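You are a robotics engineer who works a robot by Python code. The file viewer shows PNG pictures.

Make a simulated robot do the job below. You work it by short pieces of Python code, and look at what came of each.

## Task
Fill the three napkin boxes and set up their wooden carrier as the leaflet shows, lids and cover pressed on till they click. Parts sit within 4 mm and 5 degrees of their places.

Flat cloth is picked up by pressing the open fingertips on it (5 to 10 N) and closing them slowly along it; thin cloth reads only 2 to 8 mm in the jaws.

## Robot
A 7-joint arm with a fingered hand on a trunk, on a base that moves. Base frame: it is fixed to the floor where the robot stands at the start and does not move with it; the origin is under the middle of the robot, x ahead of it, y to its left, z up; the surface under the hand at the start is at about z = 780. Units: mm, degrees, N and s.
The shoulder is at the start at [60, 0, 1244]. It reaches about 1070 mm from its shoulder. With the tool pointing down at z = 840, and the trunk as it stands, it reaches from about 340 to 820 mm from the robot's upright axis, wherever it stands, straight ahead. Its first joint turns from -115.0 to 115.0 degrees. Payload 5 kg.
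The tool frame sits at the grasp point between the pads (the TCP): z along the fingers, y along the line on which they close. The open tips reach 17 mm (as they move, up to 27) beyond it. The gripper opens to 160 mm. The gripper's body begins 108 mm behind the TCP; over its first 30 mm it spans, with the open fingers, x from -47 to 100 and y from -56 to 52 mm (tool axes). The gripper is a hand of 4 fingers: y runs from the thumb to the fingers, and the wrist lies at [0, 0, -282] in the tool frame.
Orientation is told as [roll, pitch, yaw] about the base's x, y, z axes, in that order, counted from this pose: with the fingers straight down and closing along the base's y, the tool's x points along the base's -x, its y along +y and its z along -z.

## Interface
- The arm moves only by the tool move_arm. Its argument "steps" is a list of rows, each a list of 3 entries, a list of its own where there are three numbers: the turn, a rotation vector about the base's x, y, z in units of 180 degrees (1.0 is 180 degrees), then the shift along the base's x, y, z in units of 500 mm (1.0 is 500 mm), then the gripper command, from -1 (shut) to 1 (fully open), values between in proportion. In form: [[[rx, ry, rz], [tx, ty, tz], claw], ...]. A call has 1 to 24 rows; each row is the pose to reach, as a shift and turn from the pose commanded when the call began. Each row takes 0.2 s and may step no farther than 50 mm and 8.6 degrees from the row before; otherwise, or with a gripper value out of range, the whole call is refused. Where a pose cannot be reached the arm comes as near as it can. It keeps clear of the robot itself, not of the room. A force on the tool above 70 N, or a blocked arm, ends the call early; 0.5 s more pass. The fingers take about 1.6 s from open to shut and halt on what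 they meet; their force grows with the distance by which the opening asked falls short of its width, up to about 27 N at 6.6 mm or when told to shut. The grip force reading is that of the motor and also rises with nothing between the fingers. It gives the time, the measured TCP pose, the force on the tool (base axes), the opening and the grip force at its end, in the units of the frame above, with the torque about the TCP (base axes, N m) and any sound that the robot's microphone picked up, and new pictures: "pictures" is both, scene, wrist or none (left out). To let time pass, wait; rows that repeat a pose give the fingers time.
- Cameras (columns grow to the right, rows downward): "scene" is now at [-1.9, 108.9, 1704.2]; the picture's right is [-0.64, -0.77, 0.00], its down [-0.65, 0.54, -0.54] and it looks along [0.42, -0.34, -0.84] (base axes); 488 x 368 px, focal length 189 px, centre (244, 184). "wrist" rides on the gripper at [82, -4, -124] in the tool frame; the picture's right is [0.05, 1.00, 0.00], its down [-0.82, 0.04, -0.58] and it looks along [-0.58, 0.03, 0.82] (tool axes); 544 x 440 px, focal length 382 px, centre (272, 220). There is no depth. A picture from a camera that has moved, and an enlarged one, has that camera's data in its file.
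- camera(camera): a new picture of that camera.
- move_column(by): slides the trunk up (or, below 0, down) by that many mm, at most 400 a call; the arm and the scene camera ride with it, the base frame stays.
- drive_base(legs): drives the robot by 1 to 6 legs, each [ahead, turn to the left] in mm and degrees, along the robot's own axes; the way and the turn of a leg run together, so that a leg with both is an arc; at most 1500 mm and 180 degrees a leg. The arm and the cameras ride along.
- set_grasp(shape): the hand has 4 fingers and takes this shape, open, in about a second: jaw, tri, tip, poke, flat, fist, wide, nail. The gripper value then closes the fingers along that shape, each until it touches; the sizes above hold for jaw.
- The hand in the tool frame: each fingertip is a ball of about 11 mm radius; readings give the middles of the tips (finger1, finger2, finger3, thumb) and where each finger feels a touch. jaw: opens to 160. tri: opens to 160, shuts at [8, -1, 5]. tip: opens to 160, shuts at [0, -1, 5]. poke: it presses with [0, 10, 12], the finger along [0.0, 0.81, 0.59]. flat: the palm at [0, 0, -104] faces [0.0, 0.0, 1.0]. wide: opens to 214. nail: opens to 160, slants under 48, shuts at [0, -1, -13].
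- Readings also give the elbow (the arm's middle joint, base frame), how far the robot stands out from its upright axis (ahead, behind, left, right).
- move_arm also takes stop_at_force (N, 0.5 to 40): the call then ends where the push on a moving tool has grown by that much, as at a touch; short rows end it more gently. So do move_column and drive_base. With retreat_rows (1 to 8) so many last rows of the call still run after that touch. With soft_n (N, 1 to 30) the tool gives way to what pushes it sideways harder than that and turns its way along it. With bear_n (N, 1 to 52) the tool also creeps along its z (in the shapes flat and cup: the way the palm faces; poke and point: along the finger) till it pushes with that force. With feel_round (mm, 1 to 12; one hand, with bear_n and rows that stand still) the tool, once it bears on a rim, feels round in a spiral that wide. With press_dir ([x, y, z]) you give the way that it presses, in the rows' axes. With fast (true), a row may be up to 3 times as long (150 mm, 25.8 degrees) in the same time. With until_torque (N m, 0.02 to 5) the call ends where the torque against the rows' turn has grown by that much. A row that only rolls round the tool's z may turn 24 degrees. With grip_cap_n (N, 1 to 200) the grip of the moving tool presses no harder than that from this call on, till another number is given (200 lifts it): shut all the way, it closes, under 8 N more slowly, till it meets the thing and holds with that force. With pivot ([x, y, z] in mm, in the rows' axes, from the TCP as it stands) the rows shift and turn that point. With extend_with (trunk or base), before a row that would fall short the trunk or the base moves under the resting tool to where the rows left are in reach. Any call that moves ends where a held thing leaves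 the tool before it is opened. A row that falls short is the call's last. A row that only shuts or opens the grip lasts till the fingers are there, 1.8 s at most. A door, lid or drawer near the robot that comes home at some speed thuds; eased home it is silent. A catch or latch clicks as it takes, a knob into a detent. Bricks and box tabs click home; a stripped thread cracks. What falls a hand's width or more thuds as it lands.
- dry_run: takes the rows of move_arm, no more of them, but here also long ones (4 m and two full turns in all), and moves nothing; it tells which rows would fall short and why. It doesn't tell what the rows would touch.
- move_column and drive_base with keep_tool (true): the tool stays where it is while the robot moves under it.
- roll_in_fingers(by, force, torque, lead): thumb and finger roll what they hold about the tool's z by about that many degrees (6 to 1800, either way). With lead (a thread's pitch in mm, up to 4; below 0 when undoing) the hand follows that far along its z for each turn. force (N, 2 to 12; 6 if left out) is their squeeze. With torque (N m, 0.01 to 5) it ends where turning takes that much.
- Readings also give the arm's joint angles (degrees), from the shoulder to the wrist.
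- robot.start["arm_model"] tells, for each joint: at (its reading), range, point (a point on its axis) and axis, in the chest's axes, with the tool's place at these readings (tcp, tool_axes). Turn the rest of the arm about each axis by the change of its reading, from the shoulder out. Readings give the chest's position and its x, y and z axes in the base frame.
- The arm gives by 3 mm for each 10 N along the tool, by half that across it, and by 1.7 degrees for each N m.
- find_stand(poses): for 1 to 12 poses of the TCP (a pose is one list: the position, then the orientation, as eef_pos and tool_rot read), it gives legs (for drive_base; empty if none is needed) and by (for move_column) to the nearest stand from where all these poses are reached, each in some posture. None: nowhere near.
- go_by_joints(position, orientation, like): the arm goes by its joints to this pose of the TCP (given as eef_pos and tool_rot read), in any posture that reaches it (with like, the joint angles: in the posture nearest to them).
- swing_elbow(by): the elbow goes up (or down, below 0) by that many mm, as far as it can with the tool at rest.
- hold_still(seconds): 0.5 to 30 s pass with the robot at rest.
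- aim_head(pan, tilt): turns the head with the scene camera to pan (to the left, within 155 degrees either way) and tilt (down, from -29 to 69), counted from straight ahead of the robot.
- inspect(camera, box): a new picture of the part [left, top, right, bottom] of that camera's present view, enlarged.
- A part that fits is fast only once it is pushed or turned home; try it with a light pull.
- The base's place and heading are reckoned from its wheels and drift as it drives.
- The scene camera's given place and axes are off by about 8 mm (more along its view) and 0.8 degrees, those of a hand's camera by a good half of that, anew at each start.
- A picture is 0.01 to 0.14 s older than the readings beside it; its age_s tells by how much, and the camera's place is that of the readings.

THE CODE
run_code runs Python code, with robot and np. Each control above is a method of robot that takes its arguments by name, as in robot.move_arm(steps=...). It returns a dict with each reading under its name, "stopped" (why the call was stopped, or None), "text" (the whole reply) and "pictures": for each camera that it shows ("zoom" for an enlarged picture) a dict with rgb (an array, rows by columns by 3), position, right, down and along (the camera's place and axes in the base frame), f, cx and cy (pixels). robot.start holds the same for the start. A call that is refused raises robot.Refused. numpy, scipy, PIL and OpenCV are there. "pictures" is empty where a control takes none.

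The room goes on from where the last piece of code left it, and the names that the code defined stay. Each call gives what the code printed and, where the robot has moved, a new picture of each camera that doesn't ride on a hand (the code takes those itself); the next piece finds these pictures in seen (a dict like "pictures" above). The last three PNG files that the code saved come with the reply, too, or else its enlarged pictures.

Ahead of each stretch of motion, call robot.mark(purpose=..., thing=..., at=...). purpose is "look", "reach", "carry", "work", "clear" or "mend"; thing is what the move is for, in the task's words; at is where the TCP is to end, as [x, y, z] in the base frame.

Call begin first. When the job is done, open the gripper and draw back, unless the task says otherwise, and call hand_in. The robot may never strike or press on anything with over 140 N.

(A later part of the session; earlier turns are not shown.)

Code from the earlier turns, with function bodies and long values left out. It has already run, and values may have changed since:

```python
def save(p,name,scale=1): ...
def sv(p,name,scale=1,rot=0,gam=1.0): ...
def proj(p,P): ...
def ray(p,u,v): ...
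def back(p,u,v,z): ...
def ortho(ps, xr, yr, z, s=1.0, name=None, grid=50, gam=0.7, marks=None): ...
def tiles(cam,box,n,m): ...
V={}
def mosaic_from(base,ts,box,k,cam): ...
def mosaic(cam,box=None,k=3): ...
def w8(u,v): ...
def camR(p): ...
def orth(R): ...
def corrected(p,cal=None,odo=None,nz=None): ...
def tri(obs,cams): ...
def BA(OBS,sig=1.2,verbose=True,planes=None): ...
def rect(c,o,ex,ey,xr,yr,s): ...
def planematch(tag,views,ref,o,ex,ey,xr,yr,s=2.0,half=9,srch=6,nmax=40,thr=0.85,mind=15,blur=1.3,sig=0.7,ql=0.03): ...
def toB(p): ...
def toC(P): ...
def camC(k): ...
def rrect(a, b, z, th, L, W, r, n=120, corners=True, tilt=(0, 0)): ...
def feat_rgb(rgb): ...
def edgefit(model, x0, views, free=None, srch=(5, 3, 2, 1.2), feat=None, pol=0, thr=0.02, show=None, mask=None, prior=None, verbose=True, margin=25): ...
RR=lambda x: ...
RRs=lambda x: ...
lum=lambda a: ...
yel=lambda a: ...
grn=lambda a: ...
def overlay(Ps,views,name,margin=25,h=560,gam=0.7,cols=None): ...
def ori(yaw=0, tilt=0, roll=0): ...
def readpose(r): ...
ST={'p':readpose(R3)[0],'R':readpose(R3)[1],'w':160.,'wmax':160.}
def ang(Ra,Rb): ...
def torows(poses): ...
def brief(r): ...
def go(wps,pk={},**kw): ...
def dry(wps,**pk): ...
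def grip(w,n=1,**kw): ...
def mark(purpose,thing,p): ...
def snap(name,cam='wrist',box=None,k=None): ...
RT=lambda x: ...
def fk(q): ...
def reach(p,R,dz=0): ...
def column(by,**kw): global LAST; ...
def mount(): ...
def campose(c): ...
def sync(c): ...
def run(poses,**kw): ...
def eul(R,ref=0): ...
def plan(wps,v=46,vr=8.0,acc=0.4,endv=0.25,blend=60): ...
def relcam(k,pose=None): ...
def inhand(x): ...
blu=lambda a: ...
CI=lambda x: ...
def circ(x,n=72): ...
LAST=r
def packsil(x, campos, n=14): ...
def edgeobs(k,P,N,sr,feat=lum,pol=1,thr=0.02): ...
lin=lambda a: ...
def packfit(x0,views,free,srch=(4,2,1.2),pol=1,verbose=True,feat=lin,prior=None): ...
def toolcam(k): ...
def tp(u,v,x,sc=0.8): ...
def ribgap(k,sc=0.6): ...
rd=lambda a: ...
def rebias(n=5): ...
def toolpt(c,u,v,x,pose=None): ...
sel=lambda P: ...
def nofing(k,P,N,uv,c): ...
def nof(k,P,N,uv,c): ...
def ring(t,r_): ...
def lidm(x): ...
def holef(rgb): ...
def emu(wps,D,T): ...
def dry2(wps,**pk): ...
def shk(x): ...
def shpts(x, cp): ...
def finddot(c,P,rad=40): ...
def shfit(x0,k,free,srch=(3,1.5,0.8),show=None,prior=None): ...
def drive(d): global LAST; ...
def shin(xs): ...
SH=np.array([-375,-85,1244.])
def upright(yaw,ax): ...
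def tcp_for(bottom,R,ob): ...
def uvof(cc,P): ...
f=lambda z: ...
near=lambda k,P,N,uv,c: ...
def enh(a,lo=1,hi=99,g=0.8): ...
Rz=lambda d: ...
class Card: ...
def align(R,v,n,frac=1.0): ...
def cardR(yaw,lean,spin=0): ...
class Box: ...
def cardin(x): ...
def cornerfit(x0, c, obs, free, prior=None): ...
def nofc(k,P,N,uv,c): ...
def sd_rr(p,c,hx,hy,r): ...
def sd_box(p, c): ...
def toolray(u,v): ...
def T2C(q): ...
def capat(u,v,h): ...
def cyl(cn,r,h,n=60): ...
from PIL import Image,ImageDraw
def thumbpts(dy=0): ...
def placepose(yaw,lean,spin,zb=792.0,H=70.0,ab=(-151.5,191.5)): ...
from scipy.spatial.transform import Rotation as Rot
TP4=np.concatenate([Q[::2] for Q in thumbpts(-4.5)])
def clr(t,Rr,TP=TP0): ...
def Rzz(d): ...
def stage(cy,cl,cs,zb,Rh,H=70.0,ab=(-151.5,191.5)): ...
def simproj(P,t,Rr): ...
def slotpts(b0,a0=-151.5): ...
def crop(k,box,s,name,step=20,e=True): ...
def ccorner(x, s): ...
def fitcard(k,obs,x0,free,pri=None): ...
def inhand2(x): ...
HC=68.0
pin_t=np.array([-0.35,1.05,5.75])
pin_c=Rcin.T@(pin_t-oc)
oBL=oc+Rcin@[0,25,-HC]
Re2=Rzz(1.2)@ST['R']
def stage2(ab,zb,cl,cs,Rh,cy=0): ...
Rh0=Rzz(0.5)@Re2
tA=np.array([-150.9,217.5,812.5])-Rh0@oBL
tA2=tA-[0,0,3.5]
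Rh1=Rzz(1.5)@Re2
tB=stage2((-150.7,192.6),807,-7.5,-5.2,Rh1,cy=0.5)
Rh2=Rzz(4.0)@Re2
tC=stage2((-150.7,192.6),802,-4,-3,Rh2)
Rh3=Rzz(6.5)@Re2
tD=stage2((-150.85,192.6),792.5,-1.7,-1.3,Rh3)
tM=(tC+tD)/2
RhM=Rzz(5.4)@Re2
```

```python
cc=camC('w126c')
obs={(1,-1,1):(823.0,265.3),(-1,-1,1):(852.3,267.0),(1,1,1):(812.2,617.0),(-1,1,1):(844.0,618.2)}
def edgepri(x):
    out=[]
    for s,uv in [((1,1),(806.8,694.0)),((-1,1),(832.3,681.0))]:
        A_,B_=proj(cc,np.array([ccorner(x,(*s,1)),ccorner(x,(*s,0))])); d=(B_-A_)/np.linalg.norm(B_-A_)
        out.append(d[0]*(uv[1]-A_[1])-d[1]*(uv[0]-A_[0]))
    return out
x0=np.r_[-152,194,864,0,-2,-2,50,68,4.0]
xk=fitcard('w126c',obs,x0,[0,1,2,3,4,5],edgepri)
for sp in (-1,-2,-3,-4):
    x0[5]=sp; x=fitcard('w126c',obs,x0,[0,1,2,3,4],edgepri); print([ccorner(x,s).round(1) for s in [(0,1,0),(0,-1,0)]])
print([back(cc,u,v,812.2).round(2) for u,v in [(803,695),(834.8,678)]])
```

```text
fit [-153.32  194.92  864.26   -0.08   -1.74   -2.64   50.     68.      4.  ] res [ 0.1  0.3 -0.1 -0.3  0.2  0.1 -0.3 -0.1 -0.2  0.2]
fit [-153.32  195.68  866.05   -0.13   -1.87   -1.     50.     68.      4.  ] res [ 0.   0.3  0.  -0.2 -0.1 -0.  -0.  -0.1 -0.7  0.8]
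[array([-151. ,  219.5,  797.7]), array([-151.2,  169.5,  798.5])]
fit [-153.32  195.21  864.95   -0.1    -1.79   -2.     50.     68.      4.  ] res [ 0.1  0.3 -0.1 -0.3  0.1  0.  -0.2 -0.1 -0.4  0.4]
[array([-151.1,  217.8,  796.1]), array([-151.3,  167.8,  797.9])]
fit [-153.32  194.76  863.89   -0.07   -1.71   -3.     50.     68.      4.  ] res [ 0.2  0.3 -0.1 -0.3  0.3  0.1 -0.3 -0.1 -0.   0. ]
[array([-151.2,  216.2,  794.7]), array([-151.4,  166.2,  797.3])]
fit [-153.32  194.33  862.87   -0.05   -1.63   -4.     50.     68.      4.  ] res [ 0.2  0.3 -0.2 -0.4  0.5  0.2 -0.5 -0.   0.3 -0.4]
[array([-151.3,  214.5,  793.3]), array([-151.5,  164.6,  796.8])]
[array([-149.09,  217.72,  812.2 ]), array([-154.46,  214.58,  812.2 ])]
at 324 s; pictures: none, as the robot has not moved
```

```python
p_=ST['p'].copy()
r=run([(p_+[0.3,-2.0,-1.0],Rh3,0),(p_+[0.6,-2.5,-3.5],Rh3,0),(p_+[0.6,-2.5,-5.5],Rh3,0),(p_+[0.6,-2.5,-7.5],Rh3,0)],stop_at_force=4.0)
snap('w127'); relcam('w127'); a=crop('w127',(790,240,880,320),8,None,step=10); b=crop('w127',(780,580,880,720),8,None,step=10)
im=Image.new('RGB',(a.width+b.width,b.height)); im.paste(a,(0,0)); im.paste(b,(a.width,0)); im.save('t1.png'); print(ST['p'])
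```

```text
t 325.2 at [-152.3  211.   858.1] -cmd [0. 0. 0.] rot [-0.07  0.01  0.16] F [-0.3  2.2 -0.1] M [ 0.08  0.08 -0.02] w 0.0 gf 12.0 | stopped: stopped in row 3: the force on the tool changed by as much as was asked; the commanded pose now lies on the row's line, as far along as the tool got
   fingertips: [[29.8, 5.0, 3.9], [0.1, 10.8, 6.3], [-30.0, 3.8, 3.1], [0.4, -11.3, 3.5]] | touch: [-, [0.1, 3.2, 7.1], [-23.9, 1.1, 15.0], [-0.3, -1.1, 3.7]] | joint angles: [-102.9, 85.0, -51.3, 90.9, -118.7, -91.3, 70.1] | elbow: [132.6, 55.2, 1277.4] | joints allow a turn about the tool's z of: [50.0, -270.0] | trunk travel left (down, up): [-878.0, 112.0] | stopped in row 3: the force on the tool changed by as much as was asked; the commanded pose now lies on the row's line, as far along as the tool got
[-152.34  210.97  858.1 ]
at 325 s; pictures: scene, t1.png
```

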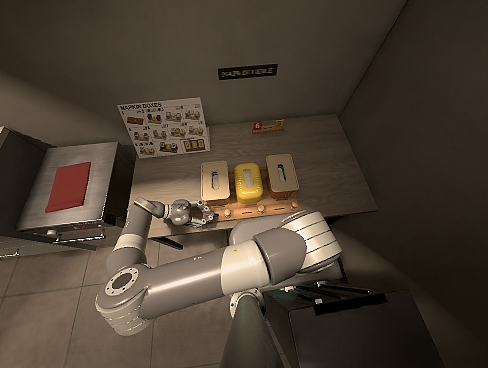

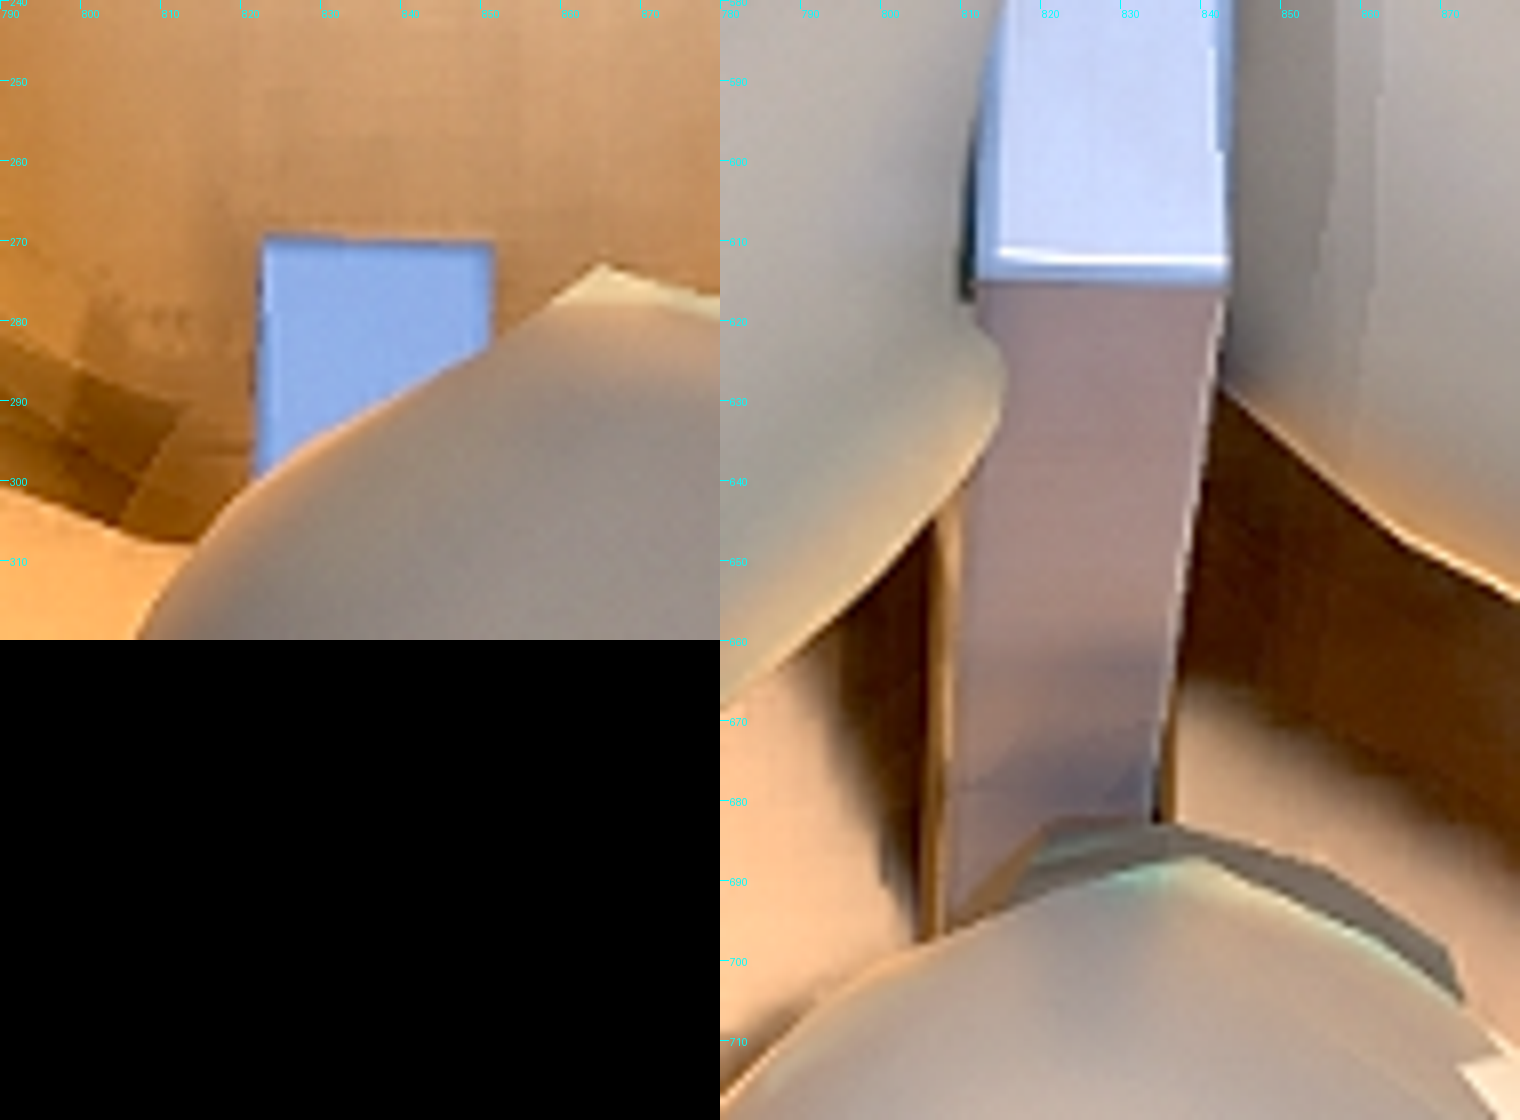

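```python
p_=ST['p'].copy()
mark('clear','blue card',p_+[0,30,40])
r=run([(p_+[0,1.5,0],Rh3,9),(p_+[0,2.5,0],Rh3,10)])
snap('w128'); relcam('w128'); a=crop('w128',(790,240,880,320),8,None,step=10); b=crop('w128',(780,580,880,720),8,None,step=10)
im=Image.new('RGB',(a.width+b.width,b.height)); im.paste(a,(0,0)); im.paste(b,(a.width,0)); im.save('t1.png'); sv(V['w128'],'w.png',0.8,0,0.75)
```

```text
t 326.5 at [-152.2  213.5  857. ] -cmd [ 0.2 -0.  -1.1] rot [-0.18 -0.05  0.23] F [-1.3  0.2  0.3] M [-0.04  0.01 -0.03] w 9.7 gf 0.1 | stopped: None
   fingertips: [[30.5, 15.0, 5.8], [0.5, 16.7, 6.3], [-30.3, 15.5, 6.2], [-0.5, -17.1, 3.2]] | joint angles: [-102.8, 85.1, -51.3, 90.5, -118.8, -91.7, 70.6] | elbow: [136.1, 55.1, 1275.9] | joints allow a turn about the tool's z of: [50.0, -270.0] | trunk travel left (down, up): [-878.0, 112.0]
at 327 s; pictures: scene, t1.png, w.png
```

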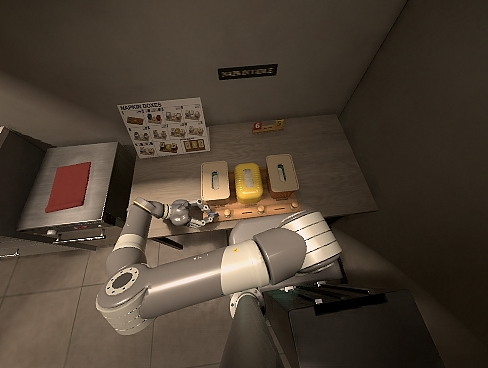

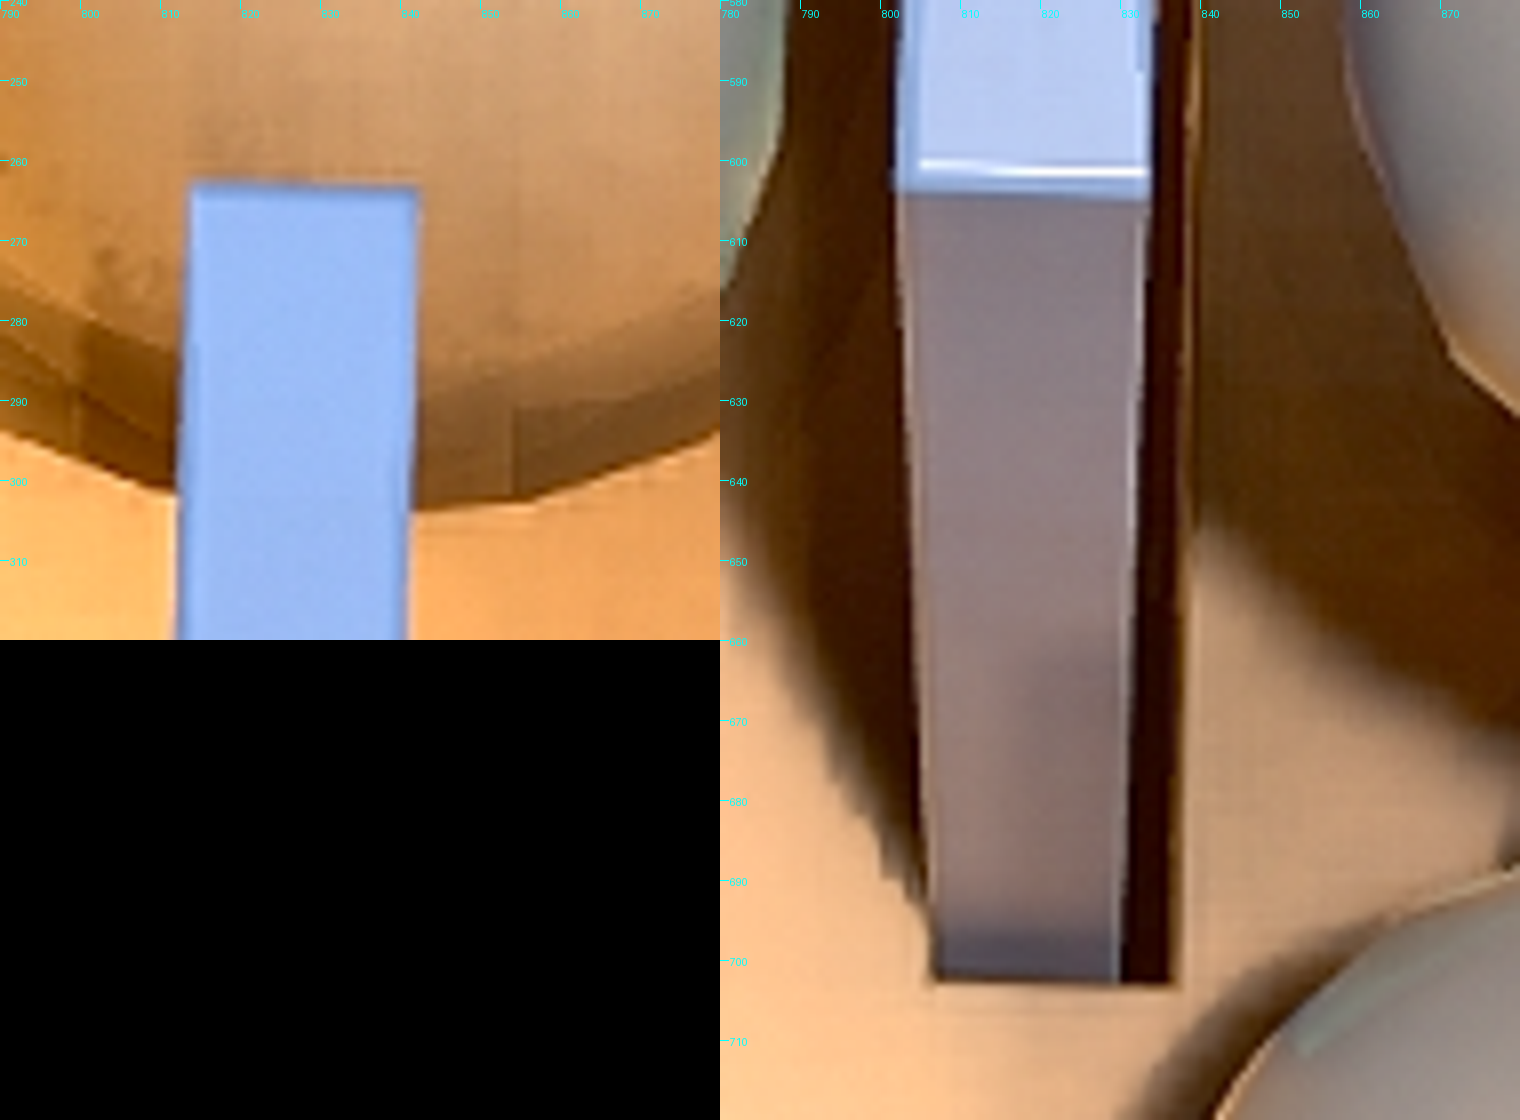

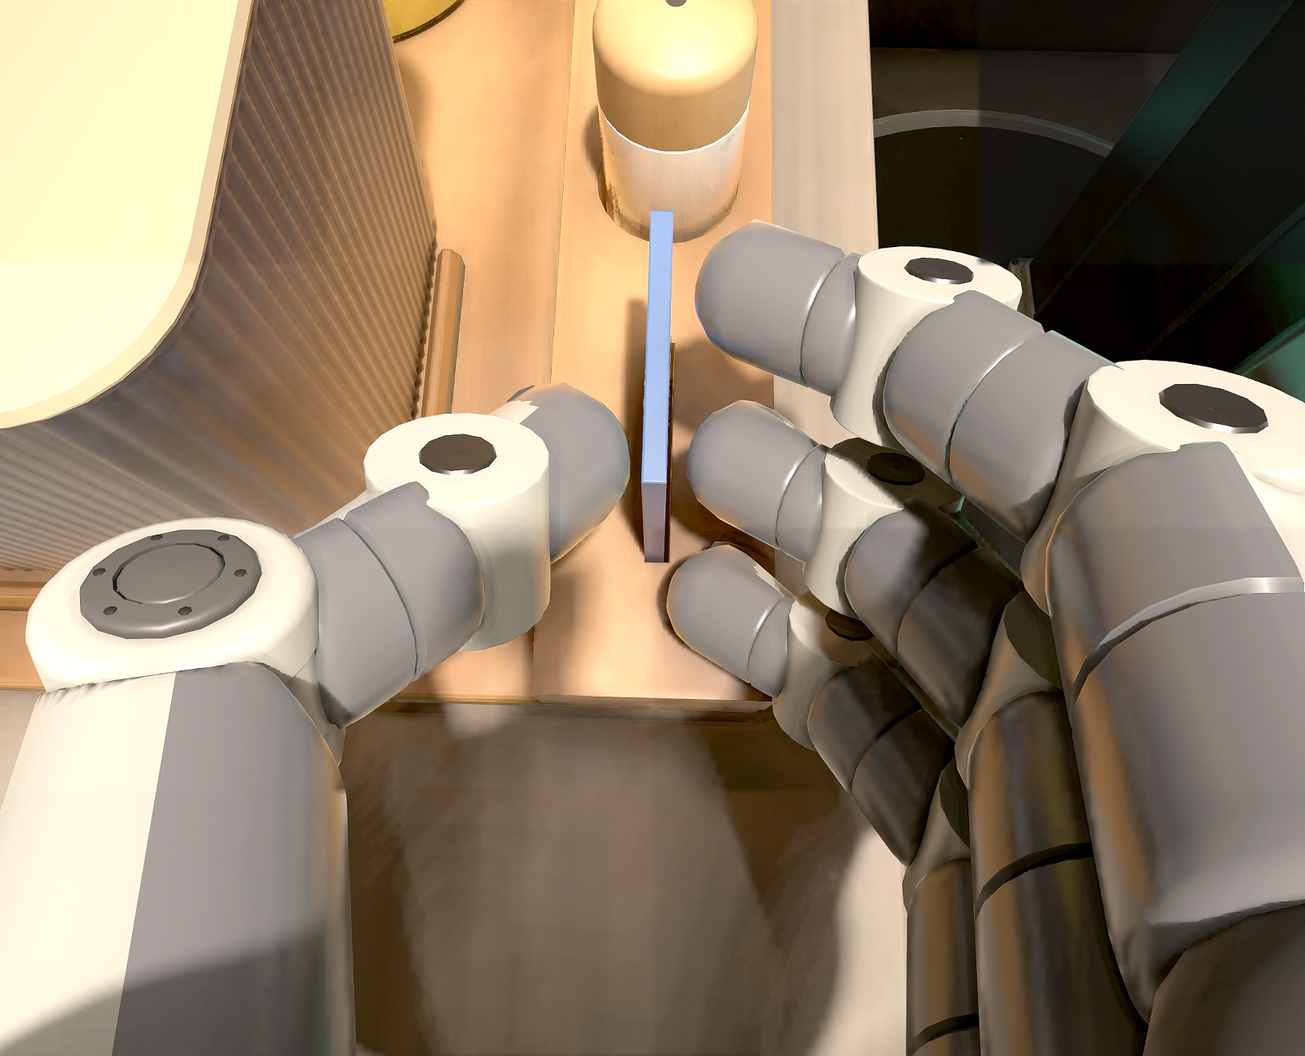

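```python
cc=camC('w128c')
obs={(1,-1,1):(813.6,262.2),(-1,-1,1):(842.6,263.2),(1,1,1):(801.8,603.8),(-1,1,1):(833.7,605.0)}
x0=np.r_[-151,192,864,0,0,0,50,68,4.0]
x=fitcard('w128c',obs,x0,[0,1,2,3,8]); print([ccorner(x,s).round(1) for s in [(0,1,0),(0,-1,0)]])
for z in (812.4,814,816): print(z,[back(cc,u,v,z).round(2) for u,v in [(806.2,702.6),(837.5,703.4),(843.5,428)]])
crop('w128',(790,400,880,470),10,'t1.png',step=10)
```

```text
fit [-151.95  192.22  864.2    -0.18    0.      0.     50.     68.      4.05] res [-0.1  0.2  0.1 -0.2  0.   0.2 -0.1 -0.2]
[array([-151.9,  217.2,  796.2]), array([-152. ,  167.2,  796.2])]
812.4 [array([-149.65,  217.82,  812.4 ]), array([-155.  ,  217.82,  812.4 ]), array([-155.  ,  166.11,  812.4 ])]
814 [array([-149.69,  218.19,  814.  ]), array([-154.99,  218.2 ,  814.  ]), array([-154.99,  166.92,  814.  ])]
816 [array([-149.73,  218.67,  816.  ]), array([-154.98,  218.68,  816.  ]), array([-154.98,  167.94,  816.  ])]
at 327 s; pictures: t1.png
```

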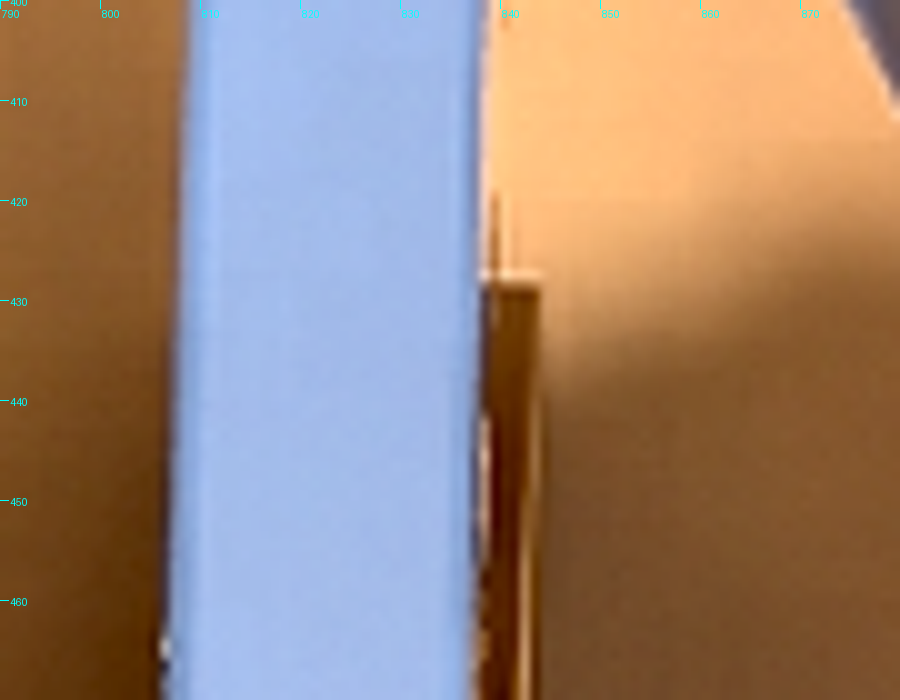

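```python
p_=ST['p'].copy()
mark('clear','blue card',p_+[-2,18,140])
r=run([(p_+[0,6,7],Rh3,10),(p_+[-2,18,28],Rh3,10)])
r=column(110)
print(ST['p'],SH)
# where the yellow card is
xY=np.array([389.7,-242.5,856.0])
Ry=ori(2.2,10.5,0)
gY=xY+[0,0,-7]-Ry@np.array([0,-1,5])
preY=gY-Ry@np.array([0,0,45])
print(gY,preY,reach(gY,Ry,135),reach(preY,Ry,135))
wps=[((60,60,1010),ori(50,-25,0),30,120),(preY,Ry,64)]
dry(wps)
```

```text
t 327.4 at [-154.3  232.5  885.8] -cmd [ 0.1  1.  -0.3] rot [-0.18 -0.05  0.23] F [ 0.2 -0.5  0.3] M [-0.02 -0.01 -0.02] w 9.6 gf 0.0 | stopped: None
   fingertips: [[30.5, 15.0, 5.8], [0.5, 16.7, 6.3], [-30.3, 15.5, 6.2], [-0.5, -17.1, 3.2]] | joint angles: [-103.1, 82.5, -52.3, 89.5, -119.3, -95.4, 72.8] | elbow: [133.9, 54.3, 1296.1] | joints allow a turn about the tool's z of: [50.0, -270.0] | trunk travel left (down, up): [-878.0, 112.0]
t 329.2 at [-152.8  232.4  995.3] -cmd [ 1.5  0.9 -0.8] rot [-0.08 -0.05  0.23] F [-0.1  0.3  0. ] M [ 0.02 -0.02 -0.02] w 9.6 gf 0.0 | stopped: None
   fingertips: [[30.5, 15.0, 5.8], [0.5, 16.7, 6.3], [-30.3, 15.5, 6.2], [-0.5, -17.1, 3.2]] | joint angles: [-103.2, 82.3, -52.5, 89.7, -119.2, -95.5, 72.7] | elbow: [131.2, 51.8, 1404.1] | trunk travel left (down, up): [-988.0, 2.0]
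[-154.34  231.47  996.1 ] [-375.  -85. 1244.]
[ 388.75 -241.54  853.92] [ 380.56 -241.85  898.16] 770.7427533647842 750.0430285333671
18 rows: every row is in reach
fingertips at the last pose, as now bent (base frame): [[800.0, -630.0, 886.0], [829.0, -635.0, 890.0], [858.0, -641.0, 897.0], [823.0, -667.0, 893.0]]
at 329 s; pictures: scene
```

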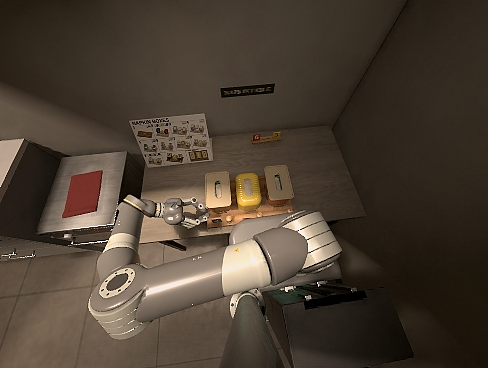

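```python
mark('reach','yellow card',gY)
r=go(wps)
snap('w129'); relcam('w129'); sv(V['w129'],'w.png',0.9,0,0.75)
```

```text
rows 18
t 333.3 at [ 381.2 -241.7  896.3] -cmd [ 0.6  0.1 -1.9] rot [-0.1   0.1   0.27] F [ 0.4 -0.4 -0.4] M [ 0.    0.   -0.02] w 63.1 gf 0.1 | stopped: None
   fingertips: [[30.2, 42.5, 7.2], [0.3, 42.1, 7.5], [-29.8, 41.3, 6.1], [0.1, -45.0, 4.0]] | joint angles: [-4.9, 94.0, -56.9, 44.8, -86.8, -65.7, 67.6] | elbow: [497.6, -403.4, 1330.0] | joints allow a turn about the tool's z of: [100.0, -240.0] | trunk travel left (down, up): [-988.0, 2.0]
at 333 s; pictures: scene, w.png
```

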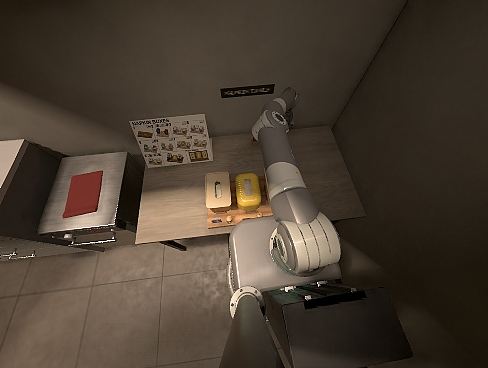

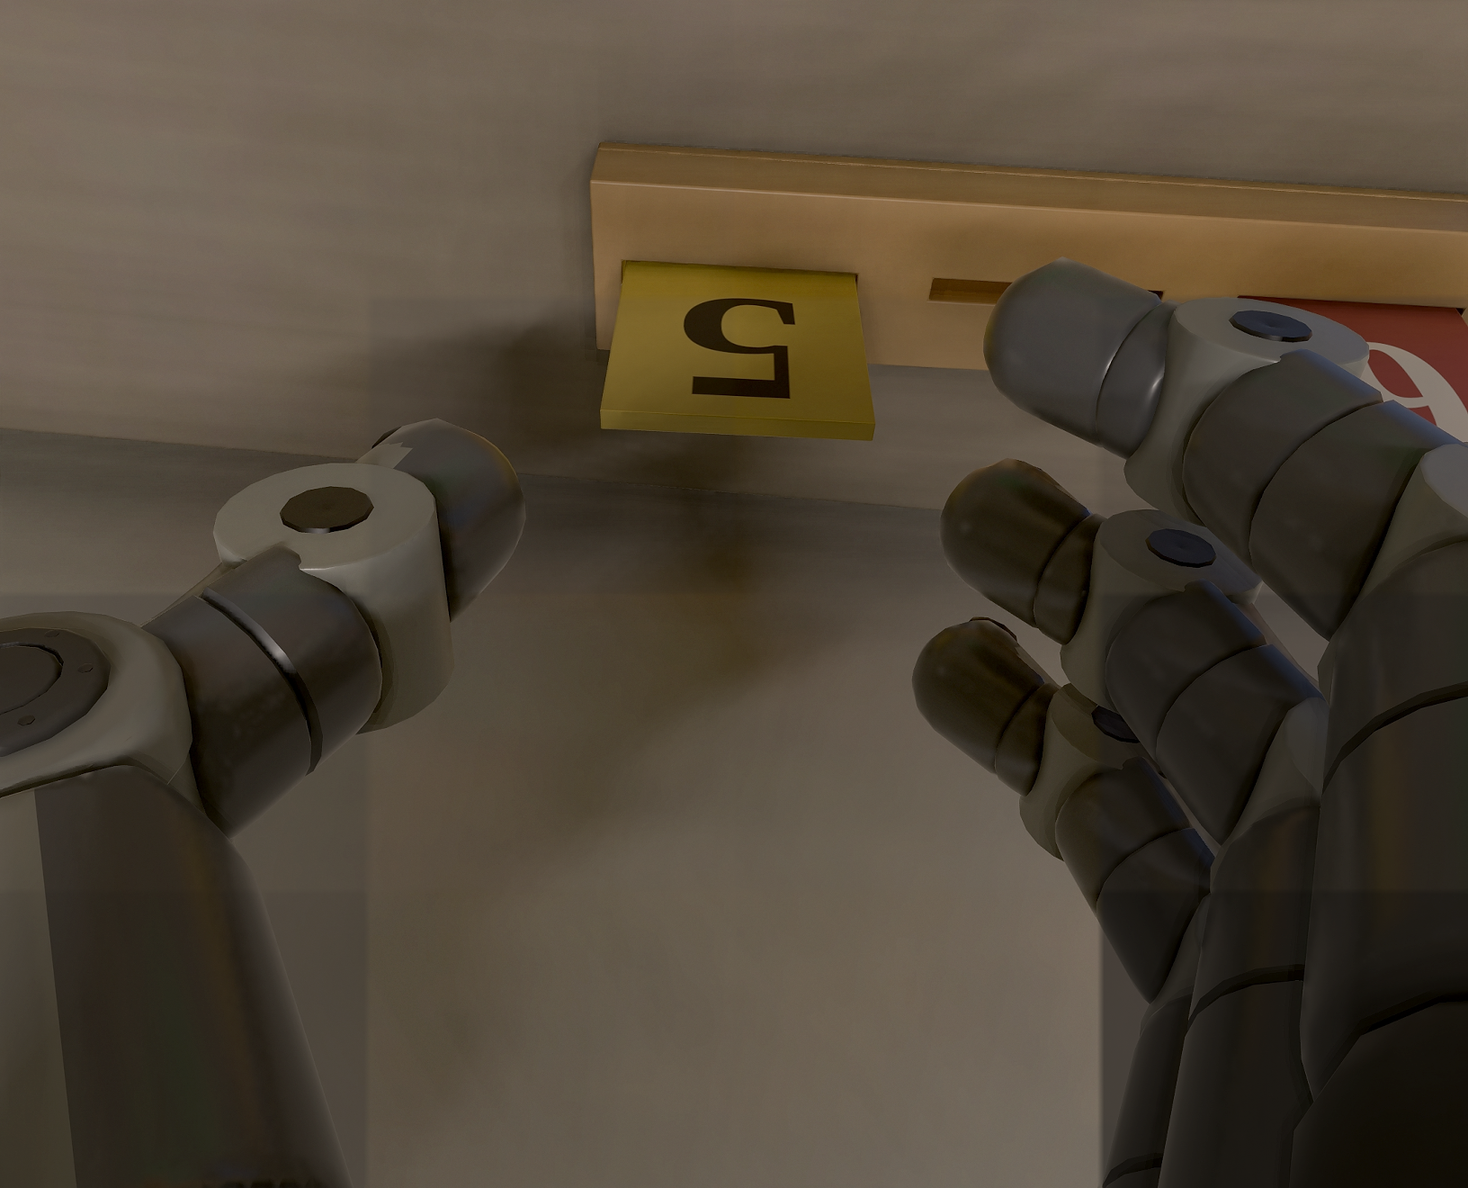

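```python
crop('w129',(650,270,990,500),5,'t1.png',step=20)
```

```text
at 333 s; pictures: t1.png
```

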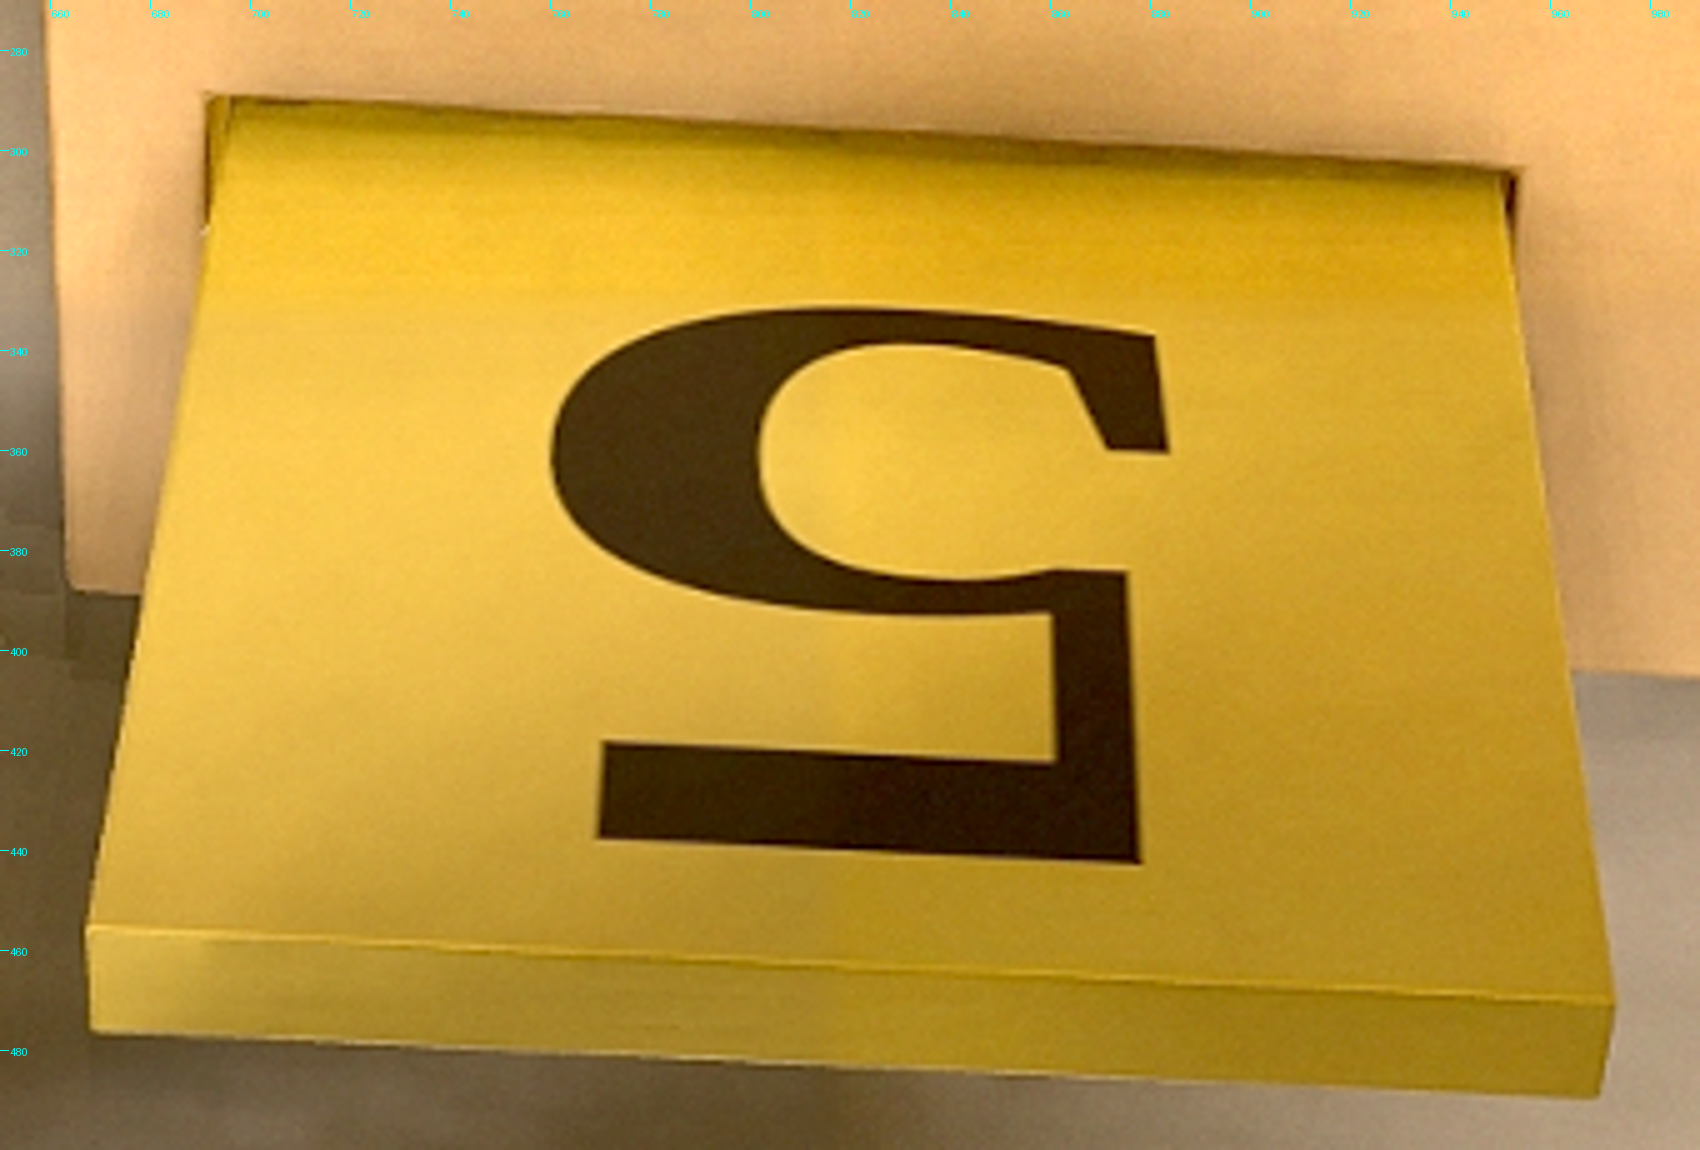

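```python
def px(box,s,x,y): return (box[0]+x/s,box[1]+y/s)
bx=(650,270)
obs={(-1,-1,1):px(bx,5,86,925),(1,-1,1):px(bx,5,91,1033),(-1,1,1):px(bx,5,1616,999),(1,1,1):px(bx,5,1599,1099)}
def mkedge(k,pts,extra=None):
    cc=camC(k)
    def f(x):
        out=[]
        for s,uv in pts:
            A_,B_=proj(cc,np.array([ccorner(x,(*s,1)),ccorner(x,(*s,0))])); d=(B_-A_)/np.linalg.norm(B_-A_)
            out.append(d[0]*(uv[1]-A_[1])-d[1]*(uv[0]-A_[0]))
        return out+(list(extra(x)) if extra else [])
    return f
ep=[((-1,-1),px(bx,5,231,105)),((-1,1),px(bx,5,1497,180))]
x0=np.r_[389.7,-242.5,856,2.2,0,0,50,68,4.0]
xy_=fitcard('w129c',obs,x0,[0,1,2,3,4],mkedge('w129c',ep))
xy2=fitcard('w129c',obs,x0,[0,1,2,3],mkedge('w129c',ep))
cc=camC('w129c')
for z in (800,802.5,805): print(z,[back(cc,*px(bx,5,*q),z).round(2) for q in [(205,93),(1522,168)]])
# thumb joints now
c=camC('w129'); p_act,R_act=readpose(LAST)
print(capat(326/.9,512/.9,13.5),capat(10/.9,690/.9,14.5),capat(1180/.9,549/.9,12),capat(1271/.9,327/.9,42))
```

```text
fit [ 390.84 -241.25  857.87    2.57   -0.67    0.     50.     68.      4.  ] res [ 0.3  0.8  0.3 -0.7  0.4  0.1  0.3 -0.1  0.9  0.8]
fit [ 391.   -241.24  857.66    2.56    0.      0.     50.     68.      4.  ] res [ 0.5  0.9  0.5 -0.8  0.2  0.2 -0.  -0.2  1.3  0.1]
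800 [array([ 391.39, -267.3 ,  800.  ]), array([ 389.39, -214.75,  800.  ])]
802.5 [array([ 390.05, -267.12,  802.5 ]), array([ 388.07, -215.18,  802.5 ])]
805 [array([ 388.7 , -266.93,  805.  ]), array([ 386.75, -215.62,  805.  ])]
[ 13.5  -52.46 -19.95] [ 14.5  -70.1  -55.73] [ 12.    56.   -16.35] [ 42.    57.18 -16.23]
at 333 s; pictures: none, as the robot has not moved
```

```python
tF=np.array([0.2,35.0,6.8]); tT=np.array([0.0,-37.0,4.0]); tM_=(tF+tT)/2
def edgeR(x,tilt):
    R=ori(x[3],tilt,0); v=R@(tF-tT); v/=np.linalg.norm(v); n=cardR(x[3],x[4],x[5])@np.array([0,1.0,0])
    ax_=np.cross(v,n); return Rot.from_rotvec(ax_/np.linalg.norm(ax_)*np.arcsin(np.linalg.norm(ax_))).as_matrix()@R
xY=(xy_+xy2)/2
Ry=edgeR(xY,10.5); gY=xY[:3]+cardR(*xY[3:6])@[0,0,-6.5]-Ry@tM_
print(eul(Ry),gY,reach(gY,Ry,135))
mark('reach','yellow card',gY)
r=go([(gY,Ry,62)],pk=dict(v=14),stop_at_force=2.5)
snap('w130'); relcam('w130'); crop('w130',(420,330,1220,730),2.1,'t1.png',step=20)
```

```text
[ 2.4  10.5   2.26] [ 390.03 -240.49  856.63] 773.7846698196776
rows 5
t 335.5 at [ 390.  -241.   856.3] -cmd [-0.  -0.5 -0.3] rot [-0.55 -0.03  0.19] F [ 0.4 -0.5 -0.1] M [ 0.01  0.01 -0.01] w 61.9 gf 0.1 | stopped: None
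   fingertips: [[30.2, 42.5, 7.2], [0.3, 42.1, 7.5], [-29.8, 41.3, 6.1], [0.1, -45.0, 4.0]] | joint angles: [1.8, 100.7, -57.0, 30.0, -87.9, -66.6, 73.8] | elbow: [482.3, -445.0, 1285.0] | joints allow a turn about the tool's z of: [100.0, -240.0] | trunk travel left (down, up): [-988.0, 2.0]
at 335 s; pictures: scene, t1.png
```

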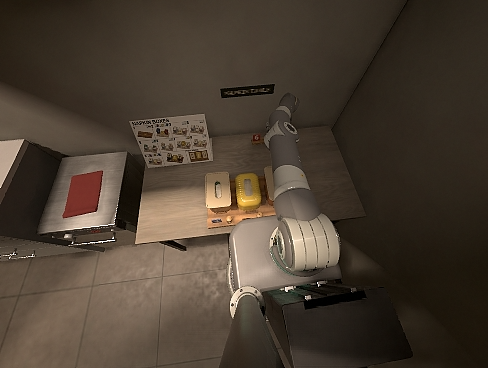

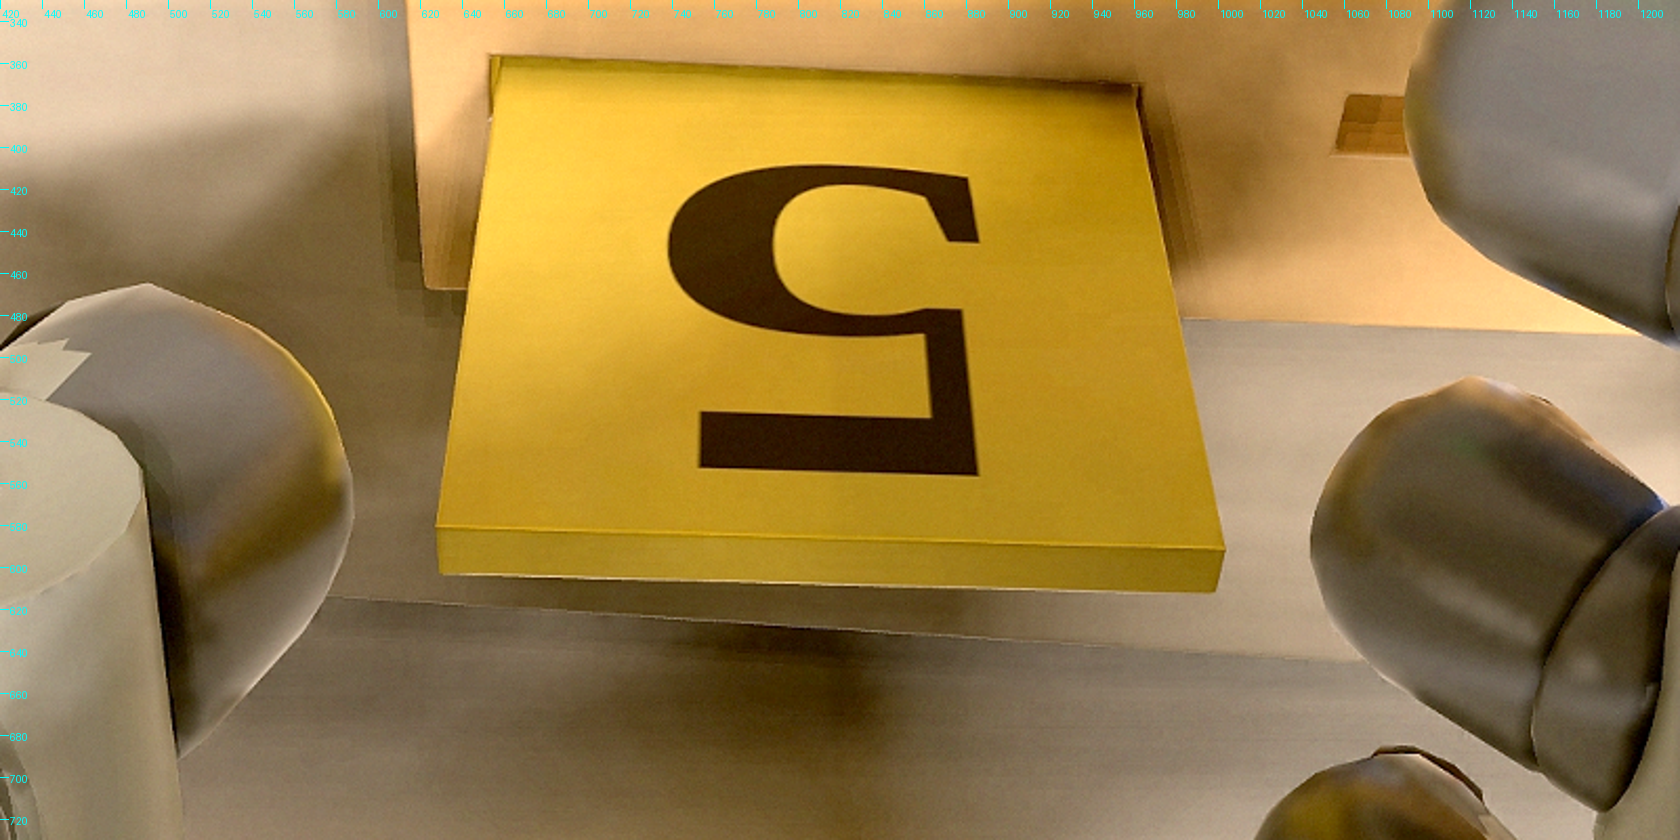

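```python
bx=(420,330); s=2.1
obs={(-1,-1,1):px(bx,s,435.5,525.5),(1,-1,1):px(bx,s,440.5,573.5),(-1,1,1):px(bx,s,1225.5,548.5),(1,1,1):px(bx,s,1216,592)}
ep=[((-1,-1),px(bx,s,501,62)),((-1,1),px(bx,s,1133,90))]
xy3=fitcard('w130c',obs,xY,[0,1,2,3,4],mkedge('w130c',ep))
def tipsin(x,ft):
    Rc=cardR(*x[3:6]); return [(Rc.T@(ST['p']+ST['R']@np.array(q)-x[:3])).round(2) for q in ft]
print(tipsin(xy3,[LAST['fingertips'][1],LAST['fingertips'][3],(0,42,6),(0,-44,4)]))
cc=camC('w130c')
im=crop('w130',(420,330,1220,730),2.1,None); dr=ImageDraw.Draw(im)
for q in [LAST['fingertips'][1],LAST['fingertips'][3]]:
    P=ST['p']+ST['R']@np.array(q); d=P-np.array(cc['position']); d/=np.linalg.norm(d); e1=np.cross(d,[0,0,1]); e1/=np.linalg.norm(e1); e2=np.cross(d,e1)
    t=np.linspace(0,2*np.pi,60); uv=proj(cc,np.r_[P+11*(np.outer(np.cos(t),e1)+np.outer(np.sin(t),e2)),P[None]])
    for u,v in (uv-bx)*s: dr.ellipse([u-2,v-2,u+2,v+2],fill=(0,255,255))
im.save('t1.png')
```

```text
fit [ 391.   -240.98  856.53    2.4     0.37    0.     50.     68.      4.  ] res [ 1.5  0.4  0.7 -0.3  0.9 -0.4  0.1  0.3  2.8  1.2]
[array([-0.14, 42.89, -5.7 ]), array([  0.04, -44.28,  -5.59]), array([-0.13, 42.73, -4.17]), array([  0.13, -43.28,  -5.53])]
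at 335 s; pictures: t1.png
```

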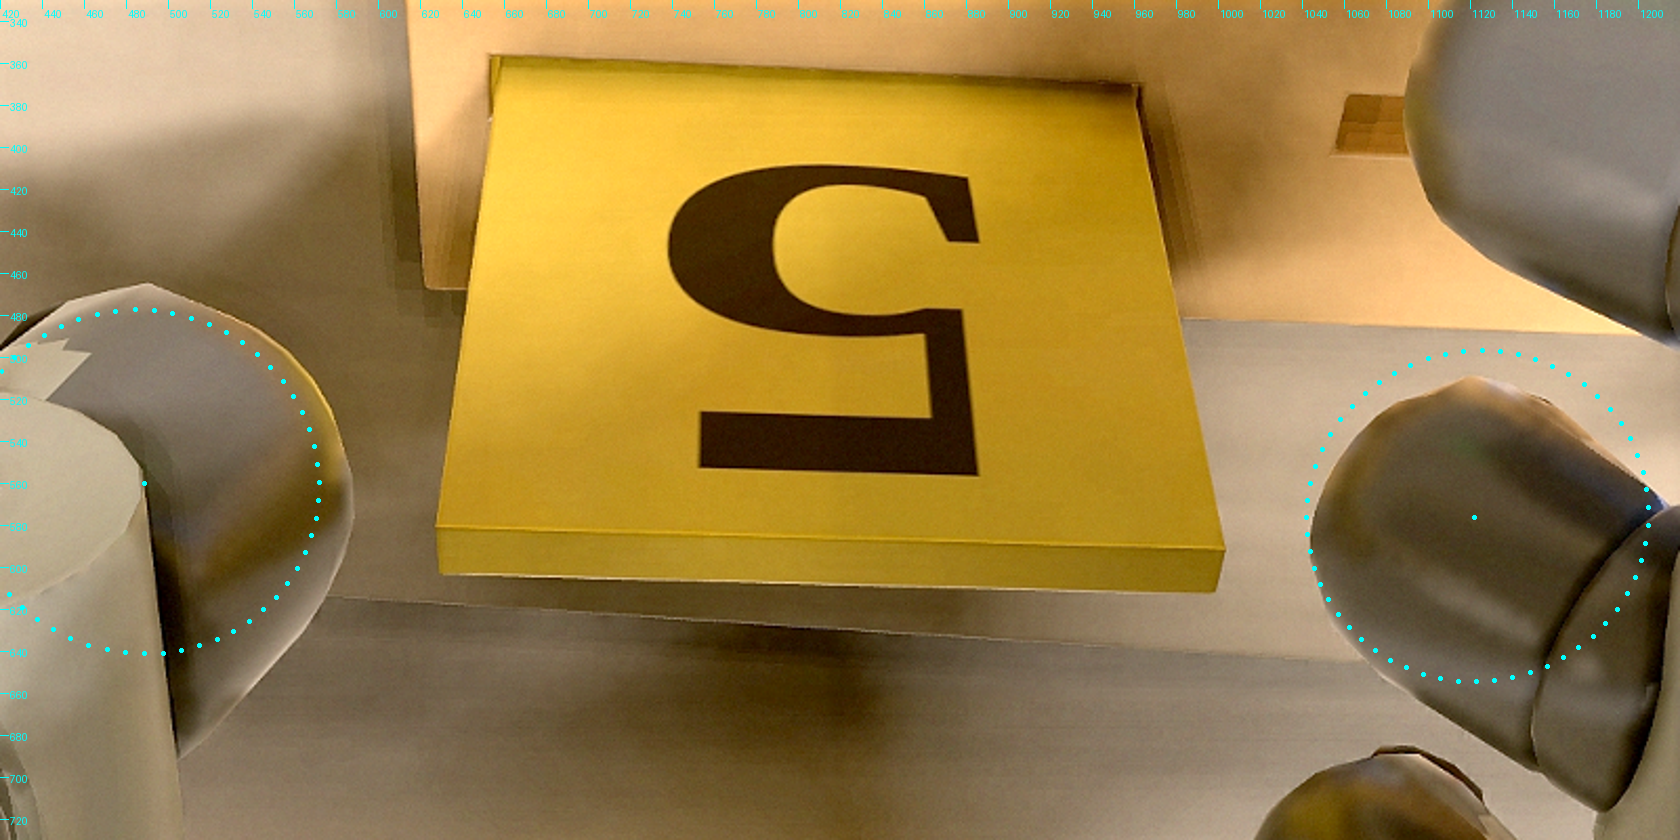

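```python
r=grip(43,grip_cap_n=10)
snap('w131'); relcam('w131'); crop('w131',(420,330,1220,730),2.1,'t1.png',step=20)
```

```text
t 336.8 at [ 390.2 -241.   856.6] -cmd [ 0.2 -0.5 -0. ] rot [-0.55 -0.03  0.19] F [-0.6 -0.3  0.3] M [-0.04 -0.02  0.  ] w 43.7 gf 7.6 | stopped: None
   mean force: [-0.27, -0.2, 0.04] | fingertips: [[30.0, 29.3, 4.1], [0.5, 35.3, 7.2], [-30.7, 29.5, 5.5], [-0.5, -33.9, 3.0]] | touch: [-, [0.2, 27.2, 4.9], -, [0.7, -23.4, 3.9]] | joint angles: [1.7, 100.6, -57.0, 30.1, -87.9, -66.5, 73.7] | elbow: [479.0, -447.2, 1290.2] | joints allow a turn about the tool's z of: [100.0, -240.0] | trunk travel left (down, up): [-988.0, 2.0]
at 337 s; pictures: scene, t1.png
```

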